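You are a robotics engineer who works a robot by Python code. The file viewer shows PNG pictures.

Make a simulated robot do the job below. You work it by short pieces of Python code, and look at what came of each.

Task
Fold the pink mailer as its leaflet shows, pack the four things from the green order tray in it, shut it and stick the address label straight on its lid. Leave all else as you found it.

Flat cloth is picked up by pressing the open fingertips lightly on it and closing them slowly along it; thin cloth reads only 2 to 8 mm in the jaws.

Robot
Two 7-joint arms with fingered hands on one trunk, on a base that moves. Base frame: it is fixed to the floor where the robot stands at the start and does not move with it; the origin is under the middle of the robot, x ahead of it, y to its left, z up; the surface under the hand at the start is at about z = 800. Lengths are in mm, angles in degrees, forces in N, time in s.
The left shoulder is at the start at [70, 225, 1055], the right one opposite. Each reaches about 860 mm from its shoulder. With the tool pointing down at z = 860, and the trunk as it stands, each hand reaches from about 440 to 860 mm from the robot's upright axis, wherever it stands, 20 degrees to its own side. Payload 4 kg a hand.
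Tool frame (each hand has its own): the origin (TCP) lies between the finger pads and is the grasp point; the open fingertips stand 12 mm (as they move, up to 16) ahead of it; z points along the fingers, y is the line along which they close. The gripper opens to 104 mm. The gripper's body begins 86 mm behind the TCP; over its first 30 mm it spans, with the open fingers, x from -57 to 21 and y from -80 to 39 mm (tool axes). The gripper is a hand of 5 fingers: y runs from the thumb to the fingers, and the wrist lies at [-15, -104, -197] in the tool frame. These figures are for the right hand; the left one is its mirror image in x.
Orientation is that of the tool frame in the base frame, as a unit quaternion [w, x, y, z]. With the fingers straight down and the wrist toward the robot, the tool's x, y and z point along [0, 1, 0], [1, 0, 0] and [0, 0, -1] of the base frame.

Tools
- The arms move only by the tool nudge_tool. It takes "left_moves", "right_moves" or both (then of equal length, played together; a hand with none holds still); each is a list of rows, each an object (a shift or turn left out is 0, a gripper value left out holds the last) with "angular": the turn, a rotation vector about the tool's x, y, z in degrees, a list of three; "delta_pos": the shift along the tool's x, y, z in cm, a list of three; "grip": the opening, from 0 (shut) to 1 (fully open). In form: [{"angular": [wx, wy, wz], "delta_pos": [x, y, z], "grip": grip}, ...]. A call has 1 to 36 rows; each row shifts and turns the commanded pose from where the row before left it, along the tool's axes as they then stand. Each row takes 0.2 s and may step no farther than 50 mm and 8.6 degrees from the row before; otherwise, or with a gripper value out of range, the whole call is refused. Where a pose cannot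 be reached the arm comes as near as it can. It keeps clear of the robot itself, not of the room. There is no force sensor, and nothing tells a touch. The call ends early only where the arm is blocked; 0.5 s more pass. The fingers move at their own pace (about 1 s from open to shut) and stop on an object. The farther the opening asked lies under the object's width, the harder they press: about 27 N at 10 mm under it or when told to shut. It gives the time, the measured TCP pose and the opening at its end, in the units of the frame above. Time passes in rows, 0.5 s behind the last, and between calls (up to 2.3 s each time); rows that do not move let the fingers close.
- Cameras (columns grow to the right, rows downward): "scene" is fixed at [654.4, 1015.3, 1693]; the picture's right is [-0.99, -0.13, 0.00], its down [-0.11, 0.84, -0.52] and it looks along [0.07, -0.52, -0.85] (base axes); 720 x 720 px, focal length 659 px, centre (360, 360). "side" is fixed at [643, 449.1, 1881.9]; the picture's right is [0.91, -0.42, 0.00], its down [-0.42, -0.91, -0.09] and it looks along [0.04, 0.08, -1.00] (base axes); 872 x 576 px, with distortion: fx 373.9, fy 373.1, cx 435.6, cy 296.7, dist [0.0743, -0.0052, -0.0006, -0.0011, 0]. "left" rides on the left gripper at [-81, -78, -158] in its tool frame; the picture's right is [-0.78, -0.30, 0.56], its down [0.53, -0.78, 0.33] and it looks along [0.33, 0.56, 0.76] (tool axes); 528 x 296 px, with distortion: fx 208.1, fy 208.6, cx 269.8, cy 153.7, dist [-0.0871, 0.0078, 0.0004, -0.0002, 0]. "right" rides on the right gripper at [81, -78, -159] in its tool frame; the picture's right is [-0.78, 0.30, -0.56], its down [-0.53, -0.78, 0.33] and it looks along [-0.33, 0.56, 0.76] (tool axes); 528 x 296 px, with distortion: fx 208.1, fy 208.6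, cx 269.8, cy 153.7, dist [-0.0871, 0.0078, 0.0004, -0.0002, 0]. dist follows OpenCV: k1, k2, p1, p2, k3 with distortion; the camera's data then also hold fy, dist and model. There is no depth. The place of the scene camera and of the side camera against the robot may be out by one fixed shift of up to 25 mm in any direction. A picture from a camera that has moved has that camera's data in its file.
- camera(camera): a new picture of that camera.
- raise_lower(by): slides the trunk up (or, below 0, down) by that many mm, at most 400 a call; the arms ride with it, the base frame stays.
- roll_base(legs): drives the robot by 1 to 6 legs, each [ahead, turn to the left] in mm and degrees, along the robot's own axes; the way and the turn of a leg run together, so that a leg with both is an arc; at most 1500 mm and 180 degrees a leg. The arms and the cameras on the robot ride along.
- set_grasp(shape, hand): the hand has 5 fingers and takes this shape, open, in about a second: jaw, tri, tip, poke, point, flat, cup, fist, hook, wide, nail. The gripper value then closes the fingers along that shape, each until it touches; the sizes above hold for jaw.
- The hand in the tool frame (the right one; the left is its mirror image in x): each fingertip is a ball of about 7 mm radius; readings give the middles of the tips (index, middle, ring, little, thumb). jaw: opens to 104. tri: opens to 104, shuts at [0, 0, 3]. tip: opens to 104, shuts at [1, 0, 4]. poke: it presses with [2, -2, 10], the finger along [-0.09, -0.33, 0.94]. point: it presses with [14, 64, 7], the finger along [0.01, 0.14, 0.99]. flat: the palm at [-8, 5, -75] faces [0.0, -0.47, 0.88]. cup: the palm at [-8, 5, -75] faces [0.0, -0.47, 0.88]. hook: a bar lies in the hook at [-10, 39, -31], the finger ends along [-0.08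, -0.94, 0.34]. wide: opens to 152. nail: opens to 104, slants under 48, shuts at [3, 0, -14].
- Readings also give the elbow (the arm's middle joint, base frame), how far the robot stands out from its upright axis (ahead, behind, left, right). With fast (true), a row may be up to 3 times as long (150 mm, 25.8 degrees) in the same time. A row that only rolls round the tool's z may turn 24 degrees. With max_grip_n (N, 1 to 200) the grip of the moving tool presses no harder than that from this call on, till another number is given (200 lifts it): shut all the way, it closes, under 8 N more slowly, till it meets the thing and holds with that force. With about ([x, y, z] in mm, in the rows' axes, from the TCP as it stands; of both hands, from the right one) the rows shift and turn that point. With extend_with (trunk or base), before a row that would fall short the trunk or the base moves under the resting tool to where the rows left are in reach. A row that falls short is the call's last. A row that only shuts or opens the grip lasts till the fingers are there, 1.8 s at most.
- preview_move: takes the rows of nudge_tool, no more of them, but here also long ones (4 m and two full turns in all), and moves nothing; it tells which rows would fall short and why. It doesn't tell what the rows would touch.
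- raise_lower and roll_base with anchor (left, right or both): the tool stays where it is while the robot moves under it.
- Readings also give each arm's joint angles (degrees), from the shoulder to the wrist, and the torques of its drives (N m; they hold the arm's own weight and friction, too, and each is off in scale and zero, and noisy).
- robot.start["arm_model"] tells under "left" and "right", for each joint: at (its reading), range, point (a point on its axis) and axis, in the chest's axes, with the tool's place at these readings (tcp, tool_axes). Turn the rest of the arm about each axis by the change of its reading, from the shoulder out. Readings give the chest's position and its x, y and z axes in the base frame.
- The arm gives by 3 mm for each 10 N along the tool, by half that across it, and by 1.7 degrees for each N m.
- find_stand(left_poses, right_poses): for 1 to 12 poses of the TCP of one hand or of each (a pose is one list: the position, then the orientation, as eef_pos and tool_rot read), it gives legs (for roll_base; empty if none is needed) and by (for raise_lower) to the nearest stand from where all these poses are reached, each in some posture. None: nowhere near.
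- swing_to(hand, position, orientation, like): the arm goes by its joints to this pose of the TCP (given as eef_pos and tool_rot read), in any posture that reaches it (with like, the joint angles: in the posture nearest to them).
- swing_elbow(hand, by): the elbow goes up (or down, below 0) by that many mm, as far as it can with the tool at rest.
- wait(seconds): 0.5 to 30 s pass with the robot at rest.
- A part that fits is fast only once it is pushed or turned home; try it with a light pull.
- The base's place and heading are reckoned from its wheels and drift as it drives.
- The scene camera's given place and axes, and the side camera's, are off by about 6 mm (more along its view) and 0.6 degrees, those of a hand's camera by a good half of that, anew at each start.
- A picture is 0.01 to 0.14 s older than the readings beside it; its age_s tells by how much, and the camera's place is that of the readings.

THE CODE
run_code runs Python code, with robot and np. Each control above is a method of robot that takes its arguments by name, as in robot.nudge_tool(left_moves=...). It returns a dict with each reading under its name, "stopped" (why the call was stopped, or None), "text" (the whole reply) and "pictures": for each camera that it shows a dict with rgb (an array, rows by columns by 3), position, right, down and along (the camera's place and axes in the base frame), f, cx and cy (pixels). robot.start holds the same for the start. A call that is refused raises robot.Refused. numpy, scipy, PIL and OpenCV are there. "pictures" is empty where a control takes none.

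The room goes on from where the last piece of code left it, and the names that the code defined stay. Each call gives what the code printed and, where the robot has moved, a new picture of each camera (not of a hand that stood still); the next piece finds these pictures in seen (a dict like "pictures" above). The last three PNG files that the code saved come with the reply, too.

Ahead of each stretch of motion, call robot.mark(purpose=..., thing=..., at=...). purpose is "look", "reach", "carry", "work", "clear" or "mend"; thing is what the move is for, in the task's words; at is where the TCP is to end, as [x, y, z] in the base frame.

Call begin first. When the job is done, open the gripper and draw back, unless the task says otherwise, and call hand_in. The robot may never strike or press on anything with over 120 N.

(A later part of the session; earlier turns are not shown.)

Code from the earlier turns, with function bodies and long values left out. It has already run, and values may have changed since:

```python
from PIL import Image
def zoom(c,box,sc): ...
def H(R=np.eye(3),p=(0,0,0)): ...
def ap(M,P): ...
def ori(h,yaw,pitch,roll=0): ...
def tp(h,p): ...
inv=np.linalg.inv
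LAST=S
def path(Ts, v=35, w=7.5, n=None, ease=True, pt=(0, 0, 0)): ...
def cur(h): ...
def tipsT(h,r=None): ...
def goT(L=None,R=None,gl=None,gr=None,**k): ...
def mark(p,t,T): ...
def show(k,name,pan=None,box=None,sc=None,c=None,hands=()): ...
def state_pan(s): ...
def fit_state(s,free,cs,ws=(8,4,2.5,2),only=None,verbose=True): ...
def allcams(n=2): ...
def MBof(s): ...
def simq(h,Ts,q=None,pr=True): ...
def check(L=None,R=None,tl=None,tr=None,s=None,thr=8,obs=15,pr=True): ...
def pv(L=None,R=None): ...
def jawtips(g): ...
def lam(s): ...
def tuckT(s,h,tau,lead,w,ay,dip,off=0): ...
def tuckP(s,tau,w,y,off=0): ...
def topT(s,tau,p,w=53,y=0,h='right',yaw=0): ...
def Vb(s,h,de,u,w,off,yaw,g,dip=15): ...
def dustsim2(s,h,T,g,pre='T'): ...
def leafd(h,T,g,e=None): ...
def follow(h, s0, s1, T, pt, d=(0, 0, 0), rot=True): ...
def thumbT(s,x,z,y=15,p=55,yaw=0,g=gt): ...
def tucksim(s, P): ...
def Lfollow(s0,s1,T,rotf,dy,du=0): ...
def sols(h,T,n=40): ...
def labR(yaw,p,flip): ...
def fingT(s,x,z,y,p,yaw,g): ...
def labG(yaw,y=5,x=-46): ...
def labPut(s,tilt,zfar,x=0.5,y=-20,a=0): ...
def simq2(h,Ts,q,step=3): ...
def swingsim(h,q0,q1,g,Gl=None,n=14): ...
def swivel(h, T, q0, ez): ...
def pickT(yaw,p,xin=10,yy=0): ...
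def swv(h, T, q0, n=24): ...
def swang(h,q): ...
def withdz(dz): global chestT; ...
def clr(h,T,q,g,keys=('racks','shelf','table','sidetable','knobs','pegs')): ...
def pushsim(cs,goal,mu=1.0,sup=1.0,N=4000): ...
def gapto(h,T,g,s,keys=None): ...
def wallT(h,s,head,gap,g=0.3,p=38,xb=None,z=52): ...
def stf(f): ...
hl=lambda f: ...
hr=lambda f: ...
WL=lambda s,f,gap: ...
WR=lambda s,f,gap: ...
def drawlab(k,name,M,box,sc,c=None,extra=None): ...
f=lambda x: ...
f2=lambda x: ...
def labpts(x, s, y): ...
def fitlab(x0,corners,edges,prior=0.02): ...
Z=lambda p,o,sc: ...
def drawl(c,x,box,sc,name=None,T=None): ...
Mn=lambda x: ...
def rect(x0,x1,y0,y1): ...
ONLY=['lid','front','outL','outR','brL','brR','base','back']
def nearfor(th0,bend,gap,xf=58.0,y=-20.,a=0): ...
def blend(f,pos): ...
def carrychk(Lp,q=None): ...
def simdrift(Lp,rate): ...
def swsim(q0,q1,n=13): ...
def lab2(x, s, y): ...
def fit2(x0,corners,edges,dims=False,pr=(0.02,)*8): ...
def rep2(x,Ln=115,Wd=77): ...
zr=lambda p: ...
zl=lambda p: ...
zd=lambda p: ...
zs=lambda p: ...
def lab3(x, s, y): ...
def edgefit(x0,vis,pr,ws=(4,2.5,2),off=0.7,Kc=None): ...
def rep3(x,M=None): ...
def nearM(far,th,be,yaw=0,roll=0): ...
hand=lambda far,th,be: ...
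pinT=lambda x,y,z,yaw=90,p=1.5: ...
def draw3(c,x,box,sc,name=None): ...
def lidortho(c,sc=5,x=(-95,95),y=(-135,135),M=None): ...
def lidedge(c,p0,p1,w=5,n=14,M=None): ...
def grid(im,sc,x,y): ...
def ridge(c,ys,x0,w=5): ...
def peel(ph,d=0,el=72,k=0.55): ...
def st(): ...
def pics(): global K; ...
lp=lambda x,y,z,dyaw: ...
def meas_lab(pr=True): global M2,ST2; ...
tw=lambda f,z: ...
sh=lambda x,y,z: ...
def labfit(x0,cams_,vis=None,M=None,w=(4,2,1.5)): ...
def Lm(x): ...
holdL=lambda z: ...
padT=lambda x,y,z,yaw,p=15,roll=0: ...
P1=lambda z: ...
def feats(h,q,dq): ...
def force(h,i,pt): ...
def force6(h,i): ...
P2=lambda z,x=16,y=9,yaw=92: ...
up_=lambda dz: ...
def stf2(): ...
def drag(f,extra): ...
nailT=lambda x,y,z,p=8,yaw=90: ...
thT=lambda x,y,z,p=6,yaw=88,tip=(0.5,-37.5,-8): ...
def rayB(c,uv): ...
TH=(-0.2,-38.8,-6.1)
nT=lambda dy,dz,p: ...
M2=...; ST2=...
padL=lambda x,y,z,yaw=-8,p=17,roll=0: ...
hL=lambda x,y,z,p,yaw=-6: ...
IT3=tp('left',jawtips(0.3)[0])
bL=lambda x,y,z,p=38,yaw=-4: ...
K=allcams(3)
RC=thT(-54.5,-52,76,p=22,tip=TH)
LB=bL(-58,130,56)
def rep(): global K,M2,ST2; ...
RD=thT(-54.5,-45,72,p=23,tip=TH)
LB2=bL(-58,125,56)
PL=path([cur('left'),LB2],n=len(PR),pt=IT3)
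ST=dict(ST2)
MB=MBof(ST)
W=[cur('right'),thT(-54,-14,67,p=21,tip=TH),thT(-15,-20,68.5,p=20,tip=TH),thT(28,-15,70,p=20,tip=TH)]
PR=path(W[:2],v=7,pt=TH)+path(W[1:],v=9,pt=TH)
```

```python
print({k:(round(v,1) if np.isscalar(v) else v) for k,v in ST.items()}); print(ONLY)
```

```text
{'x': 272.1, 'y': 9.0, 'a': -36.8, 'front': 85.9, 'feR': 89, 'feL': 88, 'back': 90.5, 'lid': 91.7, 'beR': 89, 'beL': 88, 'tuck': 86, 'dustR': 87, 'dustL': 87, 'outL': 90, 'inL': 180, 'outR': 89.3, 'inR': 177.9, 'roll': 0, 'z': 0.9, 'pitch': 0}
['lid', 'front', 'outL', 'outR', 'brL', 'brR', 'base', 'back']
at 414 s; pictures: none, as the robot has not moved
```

```python
S0=dict(ST2); S0['back']=84; S0['lid']=98
ST3=fit_state(S0,['x','y','a','back','lid','front'],[K['scene'],K['side'],K['left'],K['right']],(5,3,2),only=ONLY); M3=MBof(ST3); print(lam(ST3))
show('scene','a.png',pan=state_pan(ST3),box=(290,160,500,340),sc=6,c=K['scene'])
show('side','b.png',box=(420,325,560,465),sc=8,c=K['side'])
Image.fromarray(zoom(K['right'],(0,0,528,296),2.5)).save('c.png')
pan=state_pan(ST3)
for k in ('back','front','lid','tuck'):
    M,poly=pan[k]; P=ap(inv(M3)@M,np.c_[poly,np.zeros(len(poly))]); print(k,P.min(0).round(1),P.max(0).round(1))
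```

```text
{'x': (278.4, 0.1), 'y': (4.9, 0.2), 'a': (-33.0, 0.1), 'back': (83.8, 0.1), 'lid': (96.7, 0.2), 'front': (87.5, 0.1)} n [270, 189, 221, 152] med 0.25
-0.5450857084772878
back [  81.8 -122.8    0. ] [ 90.2 122.8  77.6]
front [ -85.1 -122.8    0. ] [-81.8 122.8  78.1]
lid [ -69.6 -114.6   76.1] [ 90.2 114.6  77.6]
tuck [ -73.9 -110.     4.2] [-69.6 110.   76.1]
at 414 s; pictures: a.png, b.png, c.png
```

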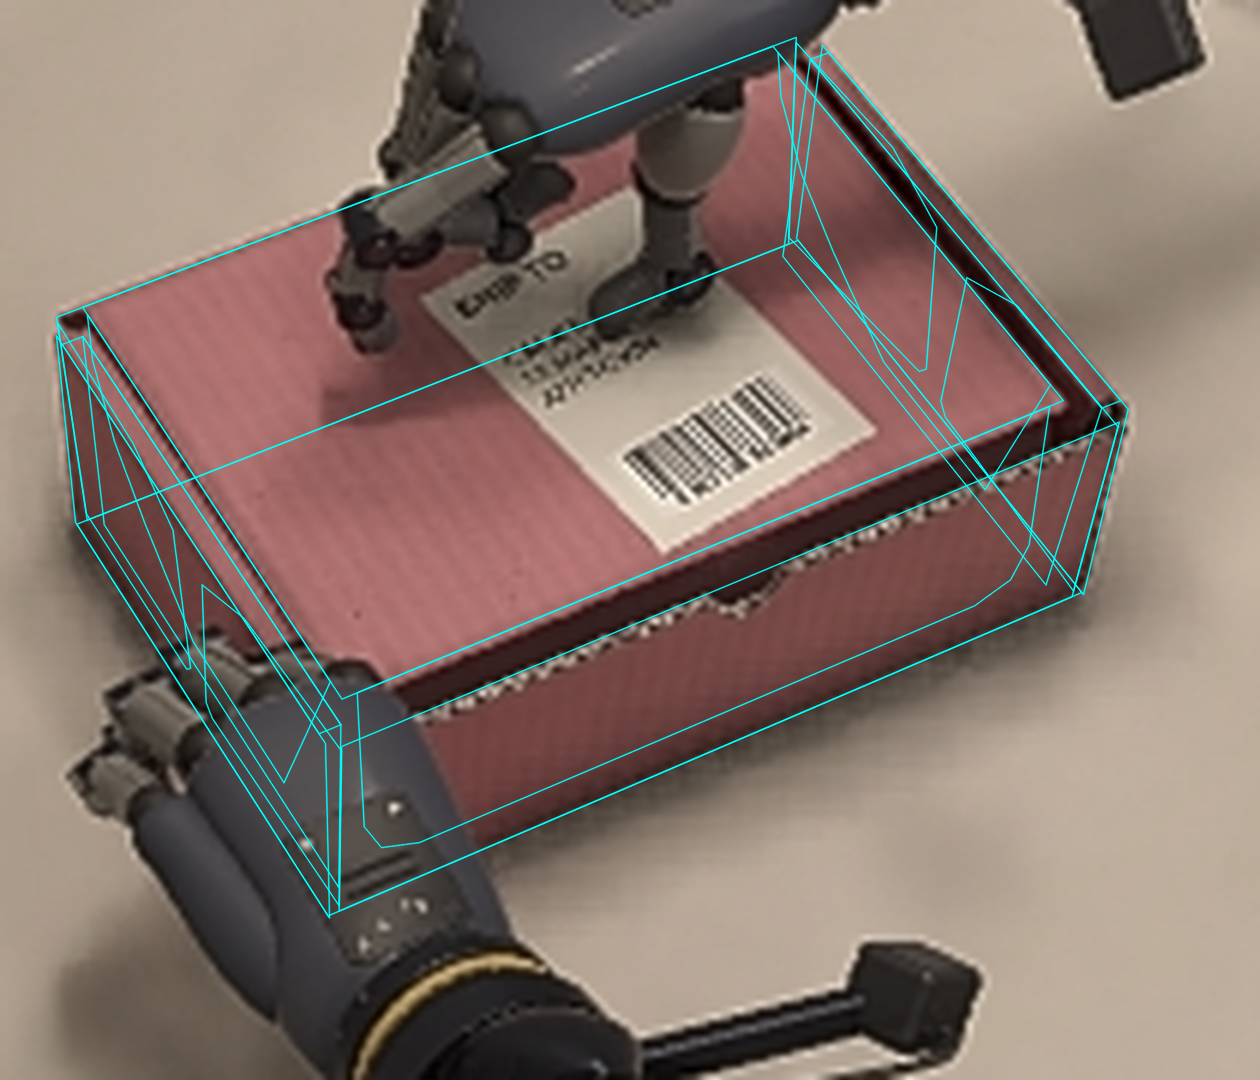

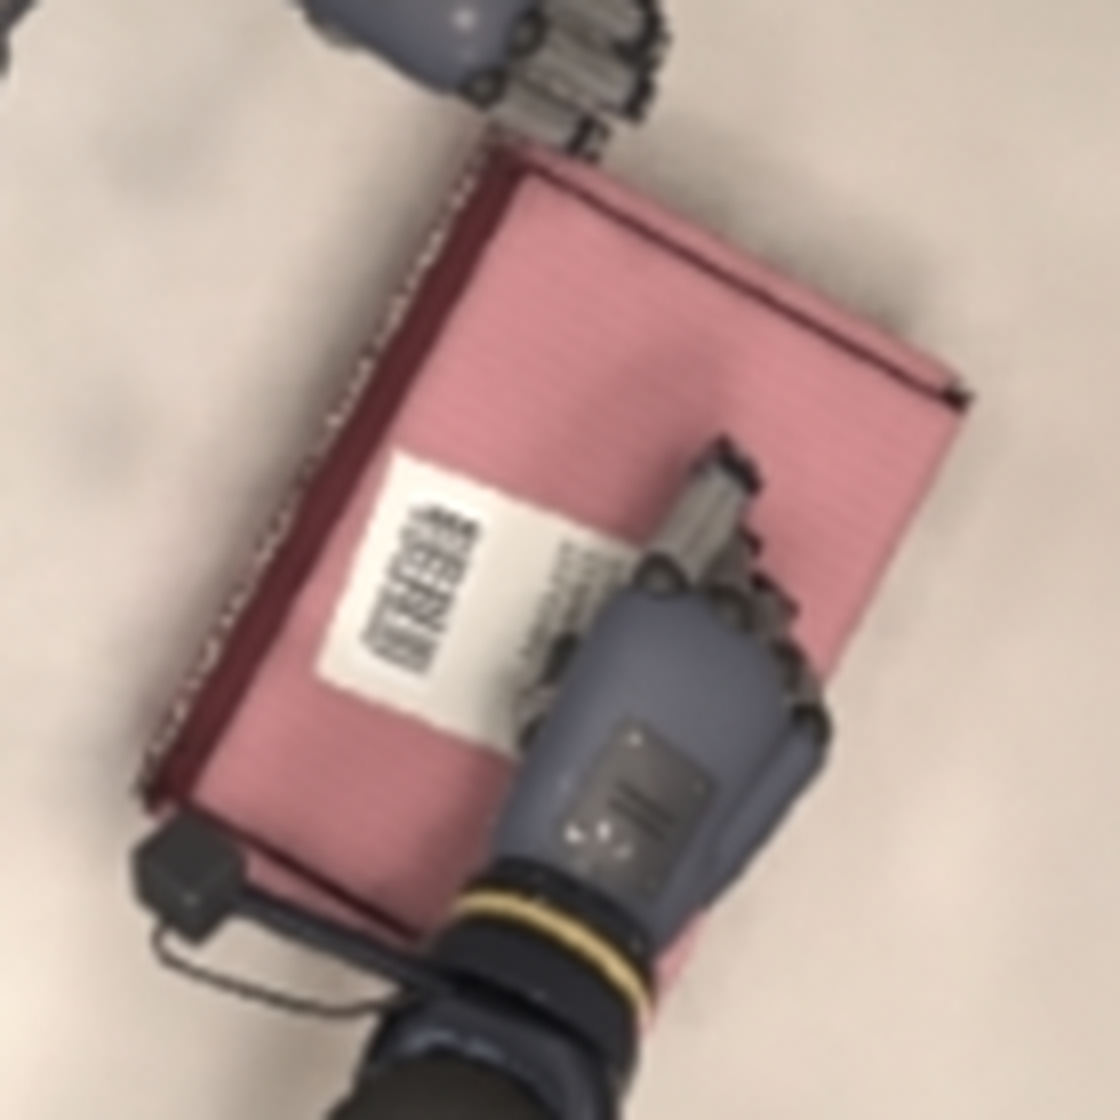

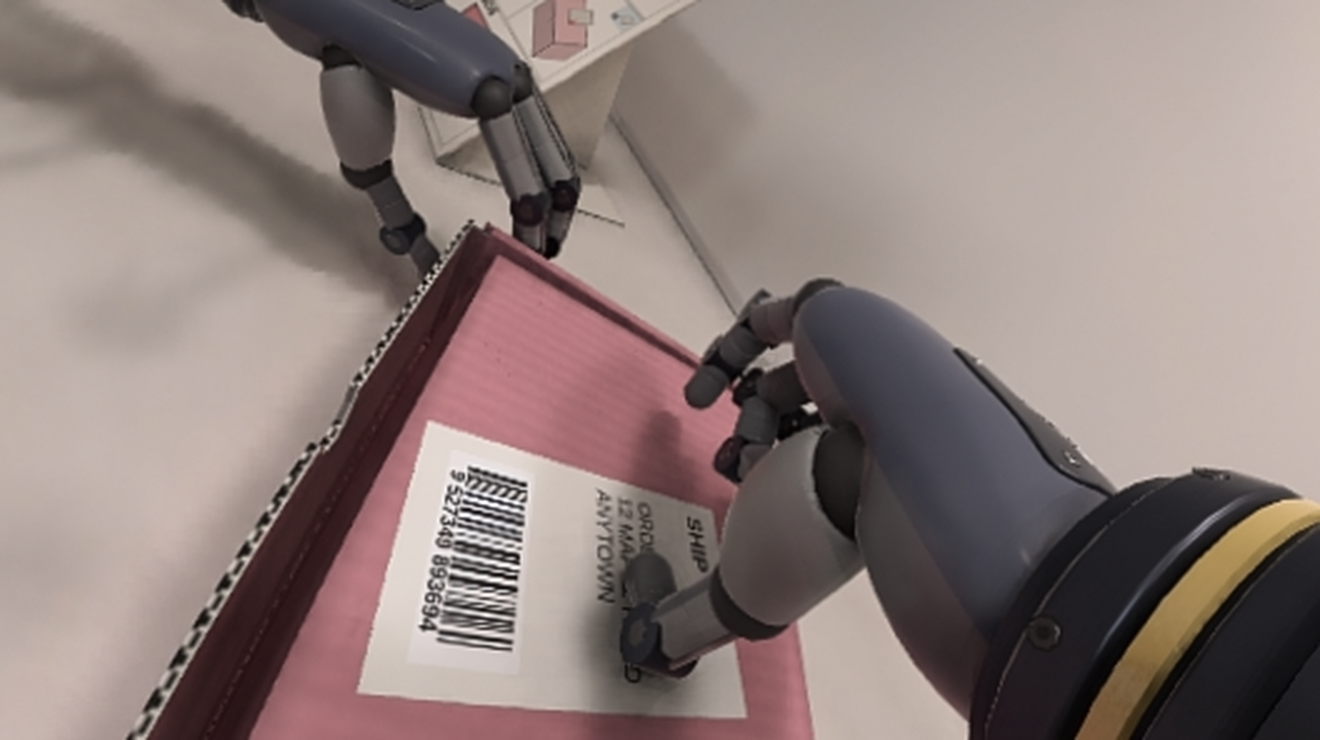

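```python
ST=dict(ST3); MB=MBof(ST)
Lc=cur('left'); print(ap(inv(MB)@Lc,IT3).round(1), ap(inv(MB),tipsT('left')).round(0).tolist()); print(ap(inv(MB)@cur('right'),TH).round(1),ap(inv(MB),tipsT('right'))[4].round(1))
W=[Lc,bL(-66,148,57,38,-7),bL(-106,146,58,39,-6),bL(-118,95,58,40,-4),bL(-110,32,58,41,-2),bL(-97,26,58,41,-2)]
PL=path(W,v=24,w=4,pt=IT3); print(len(PL))
for T in PL: print(ap(inv(MB)@T,tp('left',jawtips(0.3)))[[0,1,4]].round(0).tolist())
check(L=PL,s=ST,thr=8,obs=30); simq('left',PL); print(pv(L=PL))
```

```text
[-56.7 136.   56. ] [[-56.0, 136.0, 57.0], [-56.0, 153.0, 57.0], [-59.0, 170.0, 61.0], [-65.0, 185.0, 72.0], [-94.0, 143.0, 30.0]]
[ 19.4 -16.8  70. ] [ 14.2 -14.9  86.6]
11
[[-59.0, 139.0, 56.0], [-59.0, 156.0, 56.0], [-96.0, 144.0, 29.0]]
[[-63.0, 145.0, 57.0], [-64.0, 162.0, 57.0], [-101.0, 147.0, 29.0]]
[[-73.0, 150.0, 57.0], [-75.0, 167.0, 57.0], [-110.0, 152.0, 29.0]]
[[-99.0, 149.0, 58.0], [-100.0, 166.0, 58.0], [-136.0, 151.0, 30.0]]
[[-113.0, 137.0, 58.0], [-114.0, 154.0, 58.0], [-150.0, 139.0, 30.0]]
[[-117.0, 114.0, 58.0], [-118.0, 131.0, 58.0], [-154.0, 117.0, 29.0]]
[[-118.0, 91.0, 58.0], [-119.0, 108.0, 58.0], [-154.0, 94.0, 29.0]]
[[-118.0, 68.0, 58.0], [-119.0, 85.0, 58.0], [-154.0, 72.0, 29.0]]
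[[-116.0, 46.0, 58.0], [-116.0, 63.0, 58.0], [-151.0, 50.0, 29.0]]
[[-106.0, 29.0, 58.0], [-106.0, 46.0, 58.0], [-142.0, 34.0, 28.0]]
[[-97.0, 26.0, 58.0], [-97.0, 43.0, 58.0], [-133.0, 31.0, 28.0]]
0  l:feL/I2:5 l:outL/I2:2 l:brL/I2:2
1  l:outL/I2:7 l:brL/I2:7
10  l:front/M2:1
end q {'left': [0, 47, -45, 111, 119, 17, -83], 'right': [65, 26, -95, 87, 37, -20, 37]}
   ([13, 49, -42, 96, 121, 2, -74], [-130, 437, 233], 0)
   ([14, 51, -46, 98, 123, 8, -74], [-129, 444, 242], 0)
   ([11, 52, -44, 99, 122, 9, -73], [-139, 447, 242], 0)
   ([2, 51, -34, 101, 115, 5, -70], [-173, 446, 234], 0)
   ([-4, 49, -28, 104, 111, 3, -70], [-195, 441, 227], 0)
   ([-6, 49, -29, 106, 111, 5, -70], [-201, 441, 227], 0)
   ([-6, 50, -32, 108, 111, 8, -72], [-202, 442, 228], 0)
   ([-6, 50, -36, 110, 112, 11, -74], [-201, 441, 227], 0)
   ([-5, 49, -39, 112, 114, 14, -77], [-198, 438, 224], 0)
   ([-2, 48, -43, 112, 117, 16, -81], [-188, 433, 218], 0)
   ([0, 47, -45, 111, 119, 17, -83], [-179, 430, 216], 0)
   ([0, 47, -45, 111, 119, 17, -83], [-179, 430, 216], 0)
True
at 414 s; pictures: scene, side
```

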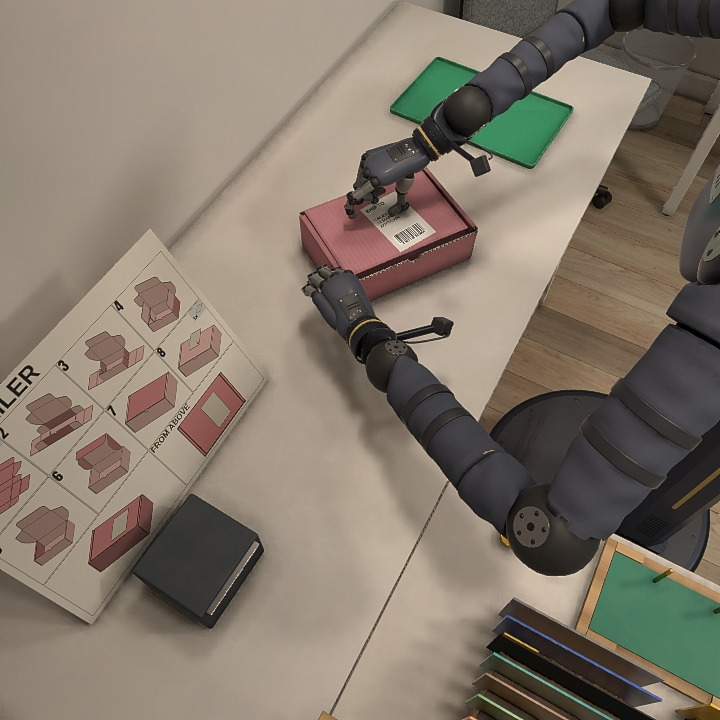

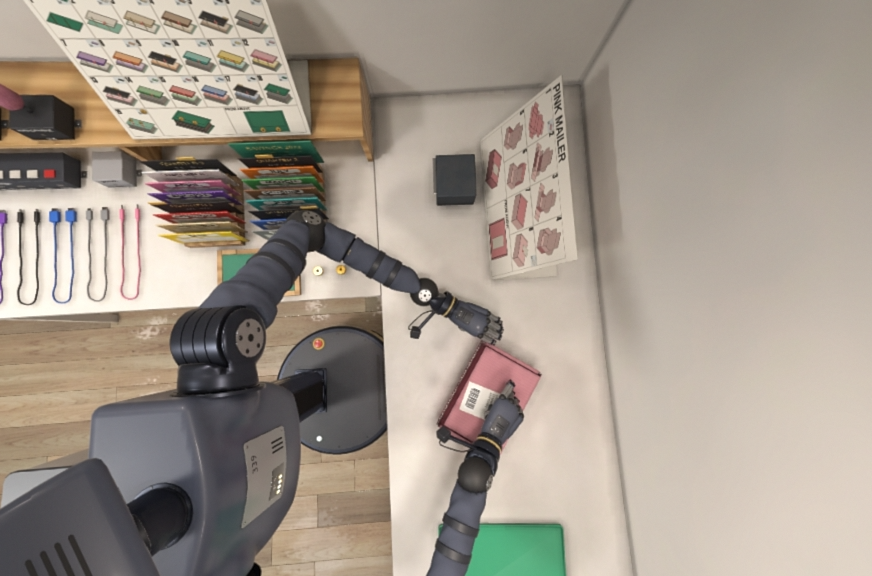

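```python
W=[Lc,bL(-66,148,58,38,-7),bL(-106,146,60,38,-6),bL(-117,95,61,38,-4),bL(-109,32,61,39,-2),bL(-96,26,60,39,-2)]
PL=path(W,v=24,w=4,pt=IT3)
Rc=cur('right'); Re=MB@H(np.eye(3),(-34,0,-2))@inv(MB)@Rc
PR=[Rc]*(len(PL)-1)+path([Rc,Re],v=5)
PL=PL+[PL[-1]]*(len(PR)-len(PL))
mark('mend','pink mailer: draw its lid forward again',Re)
r=goT(L=PL,R=PR)
def rep2():
    global K,ST3,M3
    stf2(); print(ap(inv(MB),tipsT('left'))[:2].round(1),LAST['left_elbow'])
    K=allcams(4)
    ST3=fit_state(ST3,['x','y','a','back','lid','front'],[K['scene'],K['side'],K['left'],K['right']],(6,4,3,2),only=ONLY); M3=MBof(ST3); print('lam',round(lam(ST3),2),'shift',(inv(MB)@M3)[:2,3].round(1))
    show('scene','a.png',box=(290,160,500,340),sc=6,c=K['scene'])
    show('side','b.png',box=(420,325,560,465),sc=8,c=K['side'])
    Image.fromarray(zoom(K['right'],(0,0,528,296),2.5)).save('c.png')
rep2()
```

```text
right give [ 3.9  2.1 12.8] [-0.54 -0.71  0.29] F [ -6.    0.5 -14.4] [-2.91 -0.18 -0.29  1.14  0.2   0.55  0.71]
left give [1.1 0.4 1.5] [ 0.17 -0.15  0.38] F [ 0.9 -0.2  1.4] [-0.13 -0.05  0.58 -0.03 -0.08 -0.01 -0.  ]
[[ -3.9  56.1 105.2]
 [ -0.7   3.9 131.3]
 [ 14.7  -3.  138.5]
 [ 25.2  -8.3 144.8]
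 [ -9.9 -15.6  85.1]]
[[-94.3  27.   61.2]
 [-95.1  43.3  61.7]] [438.3, 819.1, 1027.3]
{'x': (278.6, 0.1), 'y': (4.7, 0.1), 'a': (-32.9, 0.1), 'back': (89.4, 0.2), 'lid': (92.9, 0.3), 'front': (90.1, 0.2)} n [305, 244, 173, 133] med 0.2
lam -2.38 shift [ 0.3 -0.1]
at 419 s; pictures: scene, right, left, side, a.png, b.png, c.png
```

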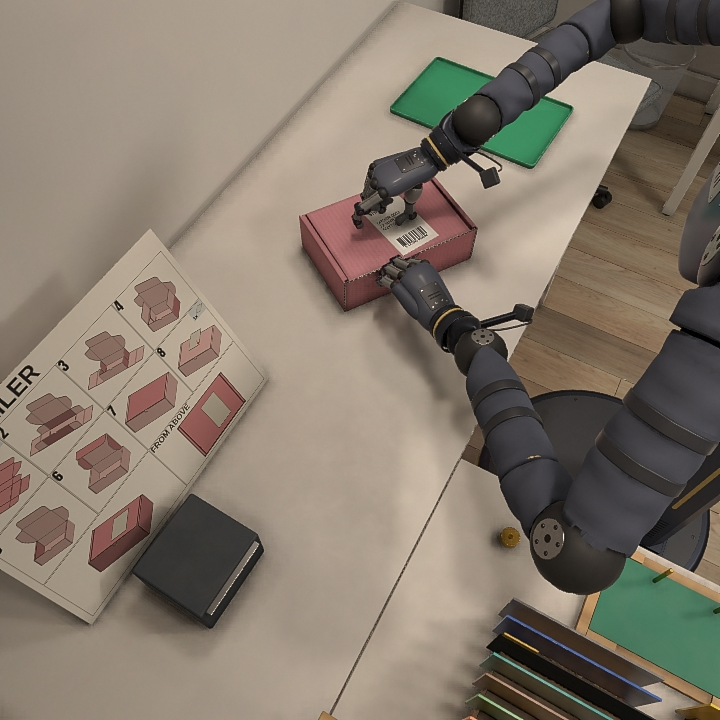

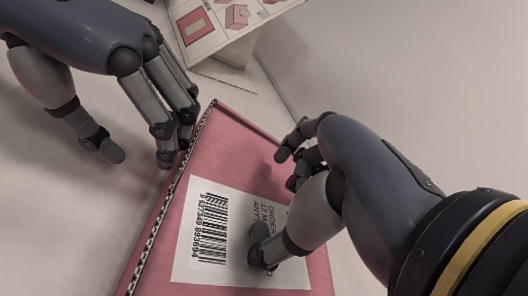

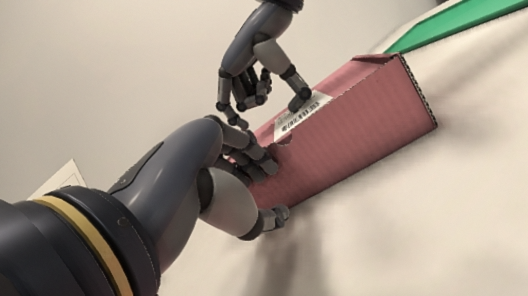

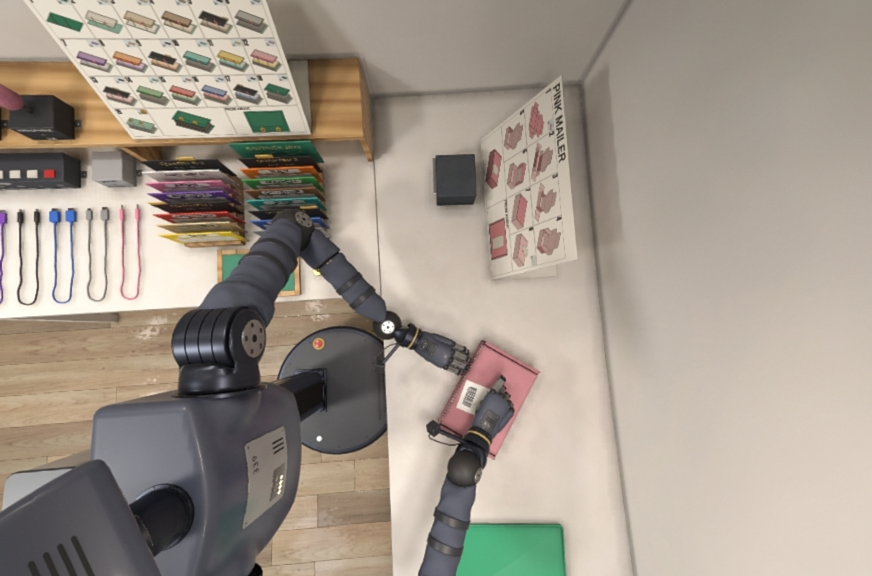

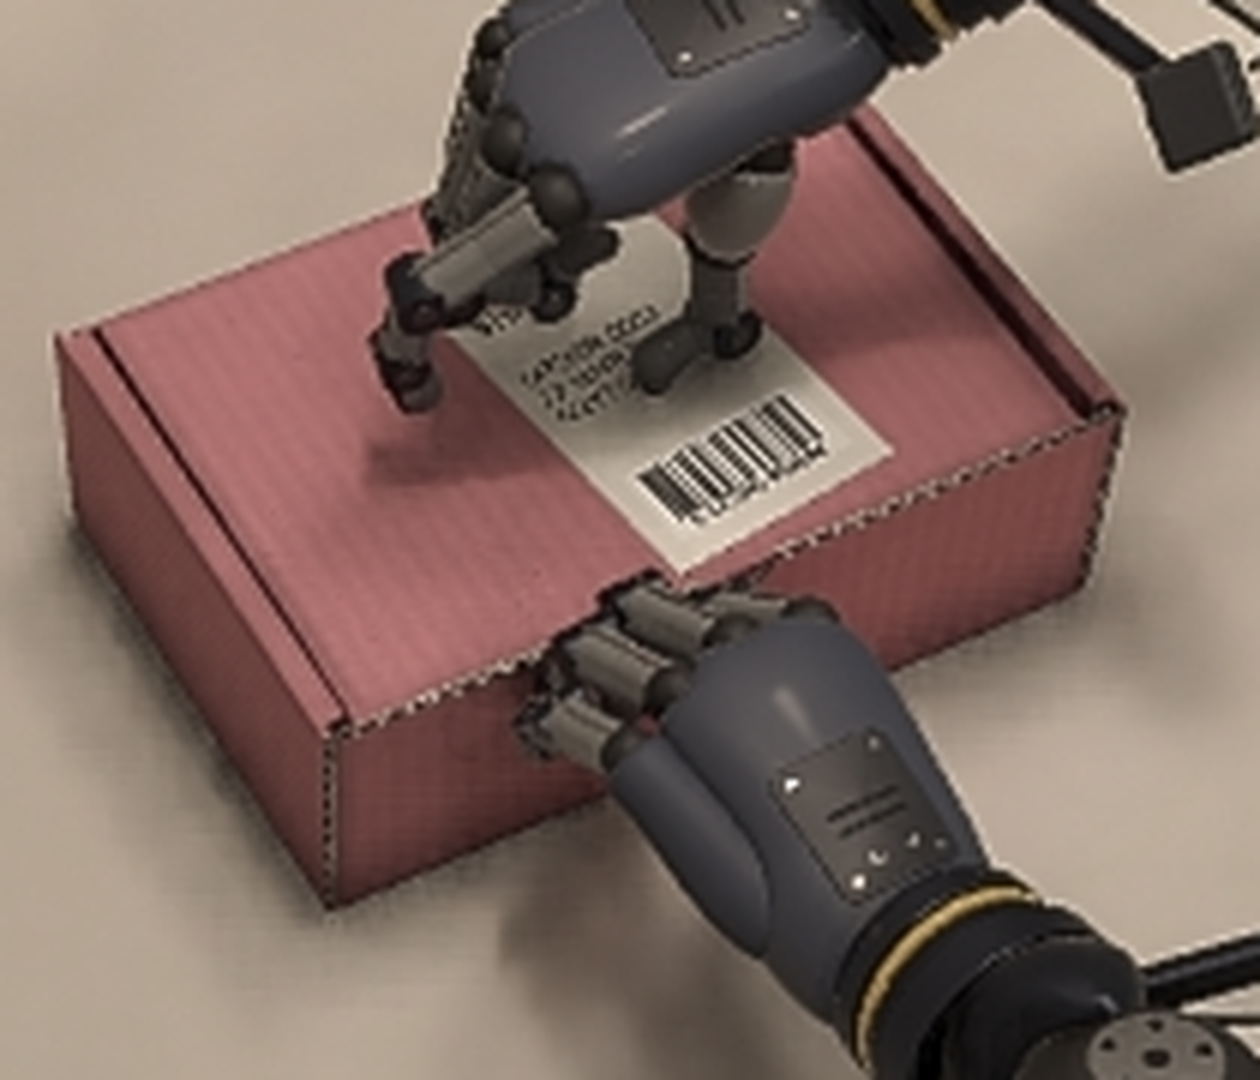

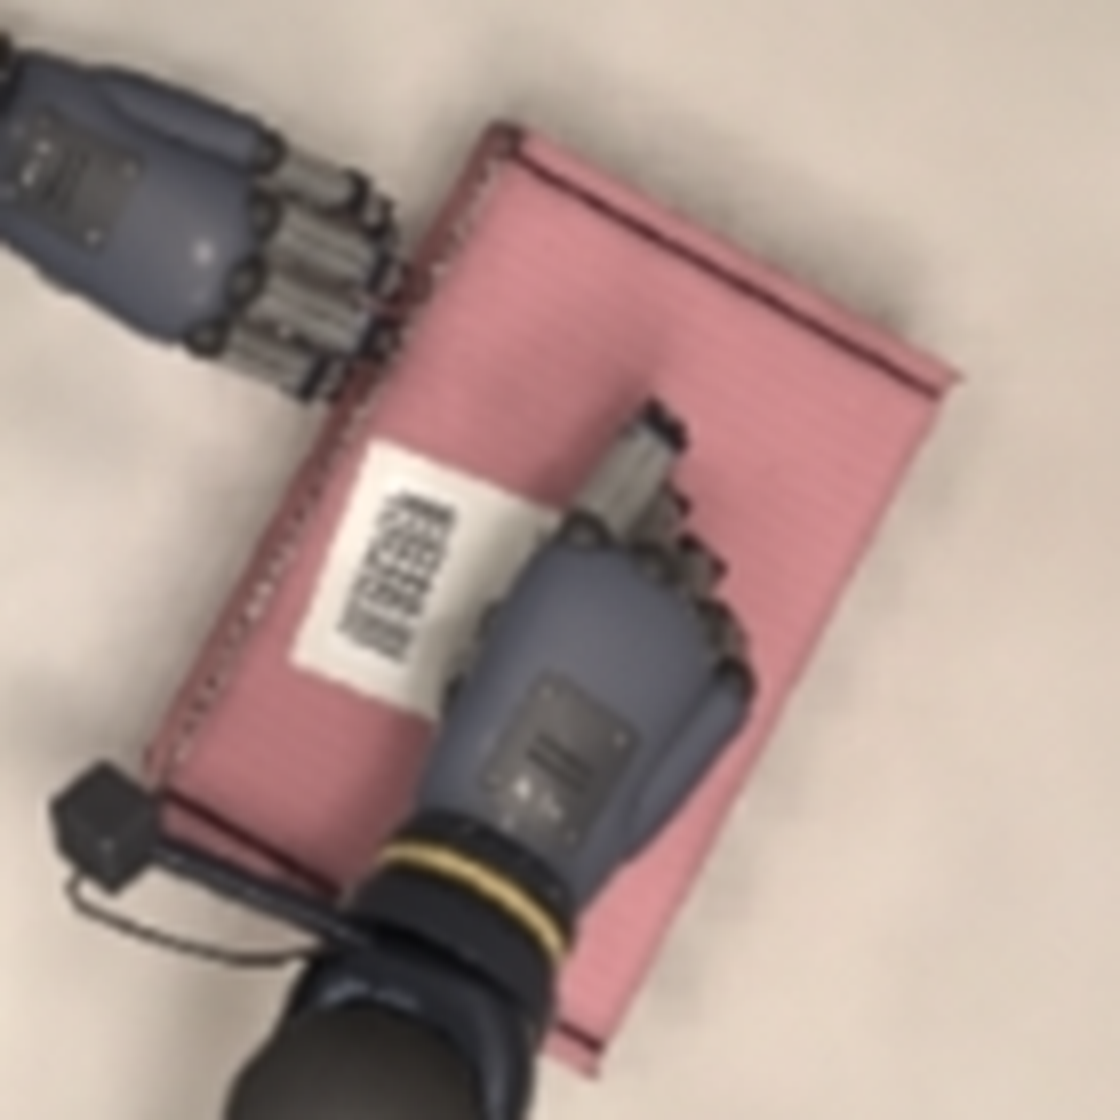

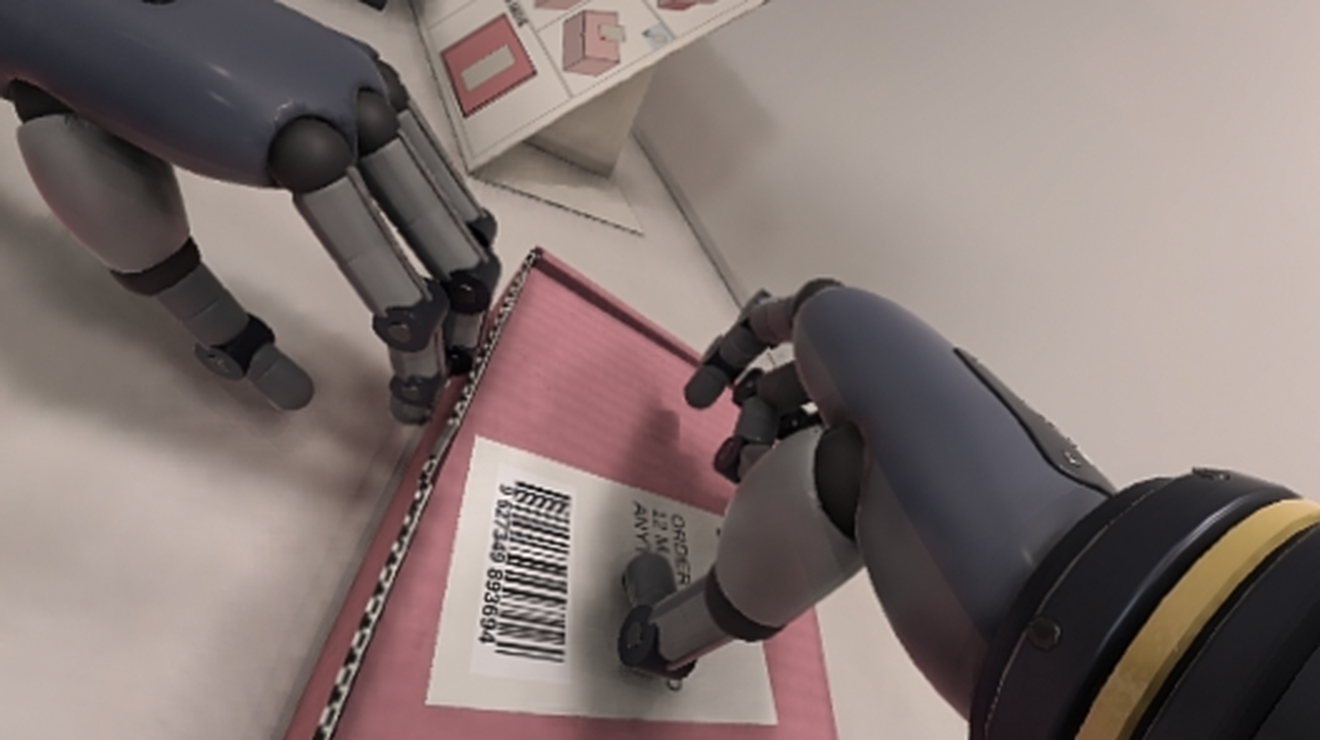

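```python
ST=dict(ST3); MB=MBof(ST)
Rc=cur('right'); Lc=cur('left')
sh=lambda T,d:MB@H(np.eye(3),d)@inv(MB)@T
RPARK=H(ori('right',45,25),(250,-200,230)); LPARK=H(ori('left',22,42),(215,215,200))
PR=path([Rc,sh(Rc,(3,0,26))],v=9)+path([sh(Rc,(3,0,26)),sh(Rc,(3,-30,85)),RPARK],v=32)
PL=[Lc]*3+path([Lc,sh(Lc,(-22,4,18)),sh(Lc,(-36,30,85)),LPARK],v=28)
n=max(len(PR),len(PL)); PR=PR+[PR[-1]]*(n-len(PR)); PL=PL+[PL[-1]]*(n-len(PL)); print(n)
gr=list(np.r_[[0.58]*5,np.linspace(0.68,1,4),[1]*(n-9)]); gl=list(np.r_[[0.3]*7,np.linspace(0.45,1,4),[1]*(n-11)])
check(L=PL,R=PR,tl=[jawtips(g) for g in gl],s=ST,thr=8,obs=30); simq('left',PL); print(pv(L=PL,R=PR))
```

```text
15
0  l:front/M2:4 r:lid/T3:-7
1  l:front/M2:4 r:lid/T3:-0
2  l:front/M2:4 r:lid/T3:6
end q {'left': [4, 80, -39, 131, 137, 28, -71], 'right': [82, 69, -98, 119, 64, -17, 18]}
   ([5, 50, -51, 113, 126, 21, -86], [-160, 440, 231], 0)
   ([5, 50, -51, 113, 126, 21, -86], [-160, 440, 231], 0)
   ([3, 57, -50, 119, 128, 22, -85], [-171, 464, 259], 0)
   ([7, 66, -49, 127, 137, 24, -86], [-163, 491, 304], 0)
   ([6, 73, -45, 131, 139, 27, -82], [-168, 507, 341], 0)
   ([4, 79, -40, 131, 138, 28, -73], [-172, 518, 378], 0)
   ([4, 80, -39, 131, 137, 28, -71], [-173, 520, 385], 0)
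   ([4, 80, -39, 131, 137, 28, -71], [-173, 520, 385], 0)
   ([4, 80, -39, 131, 137, 28, -71], [-173, 520, 385], 0)
True
at 419 s; pictures: scene, side
```

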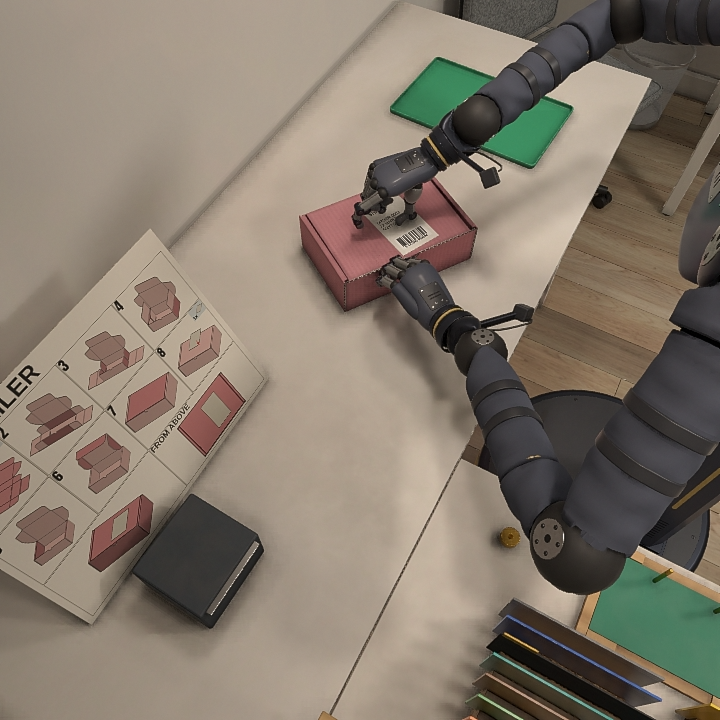

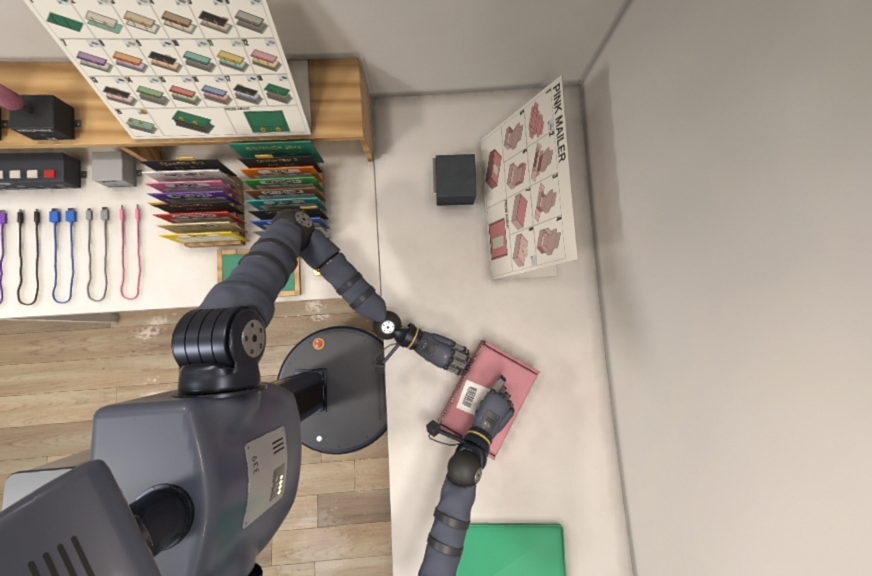

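```python
mark('clear','pink mailer',RPARK)
r=goT(L=PL,R=PR,gl=gl,gr=gr)
rep2()
labfit((-13,-17,7.8),['scene'],M=M3); labfit((-13,-17,7.8),['side'],M=M3)
print(LAST['left_gripper_width'],LAST['right_gripper_width'])
```

```text
right give [-2.7 -0.9 -1.8] [0.21 0.14 0.43] F [ 0.3 -1.8  3. ] [ 2.53 -0.22  0.43  0.68  0.07 -0.53 -0.04]
left give [ 0.1 -0.5 -0.7] [ 0.32 -0.16  0.28] F [-6.2 -0.6  0.6] [-0.4  -0.27  0.69  0.02 -0.05  0.04  0.05]
[[  94.7 -138.1  246.2]
 [  88.4 -212.9  268.1]
 [ 102.9 -222.1  274.5]
 [ 112.7 -229.   280.1]
 [  73.6 -240.4  201.1]]
[[-122.2  144.2  234.1]
 [-124.   160.9  234.8]] [458.4, 899.2, 1184.9]
{'x': (279.2, 0.1), 'y': (4.6, 0.1), 'a': (-33.0, 0.1), 'back': (90.3, 0.2), 'lid': (90.5, 0.2), 'front': (90.3, 0.2)} n [296, 273, 268, 298] med 0.27
lam -0.74 shift [0.6 0.2]
['scene'] label [-12.72 -17.29   7.76] n 54 med 0.25
['side'] label [-12.03 -17.59   7.92] n 60 med 0.32
98.2 94.4
at 430 s; pictures: scene, right, left, side, a.png, b.png, c.png
```

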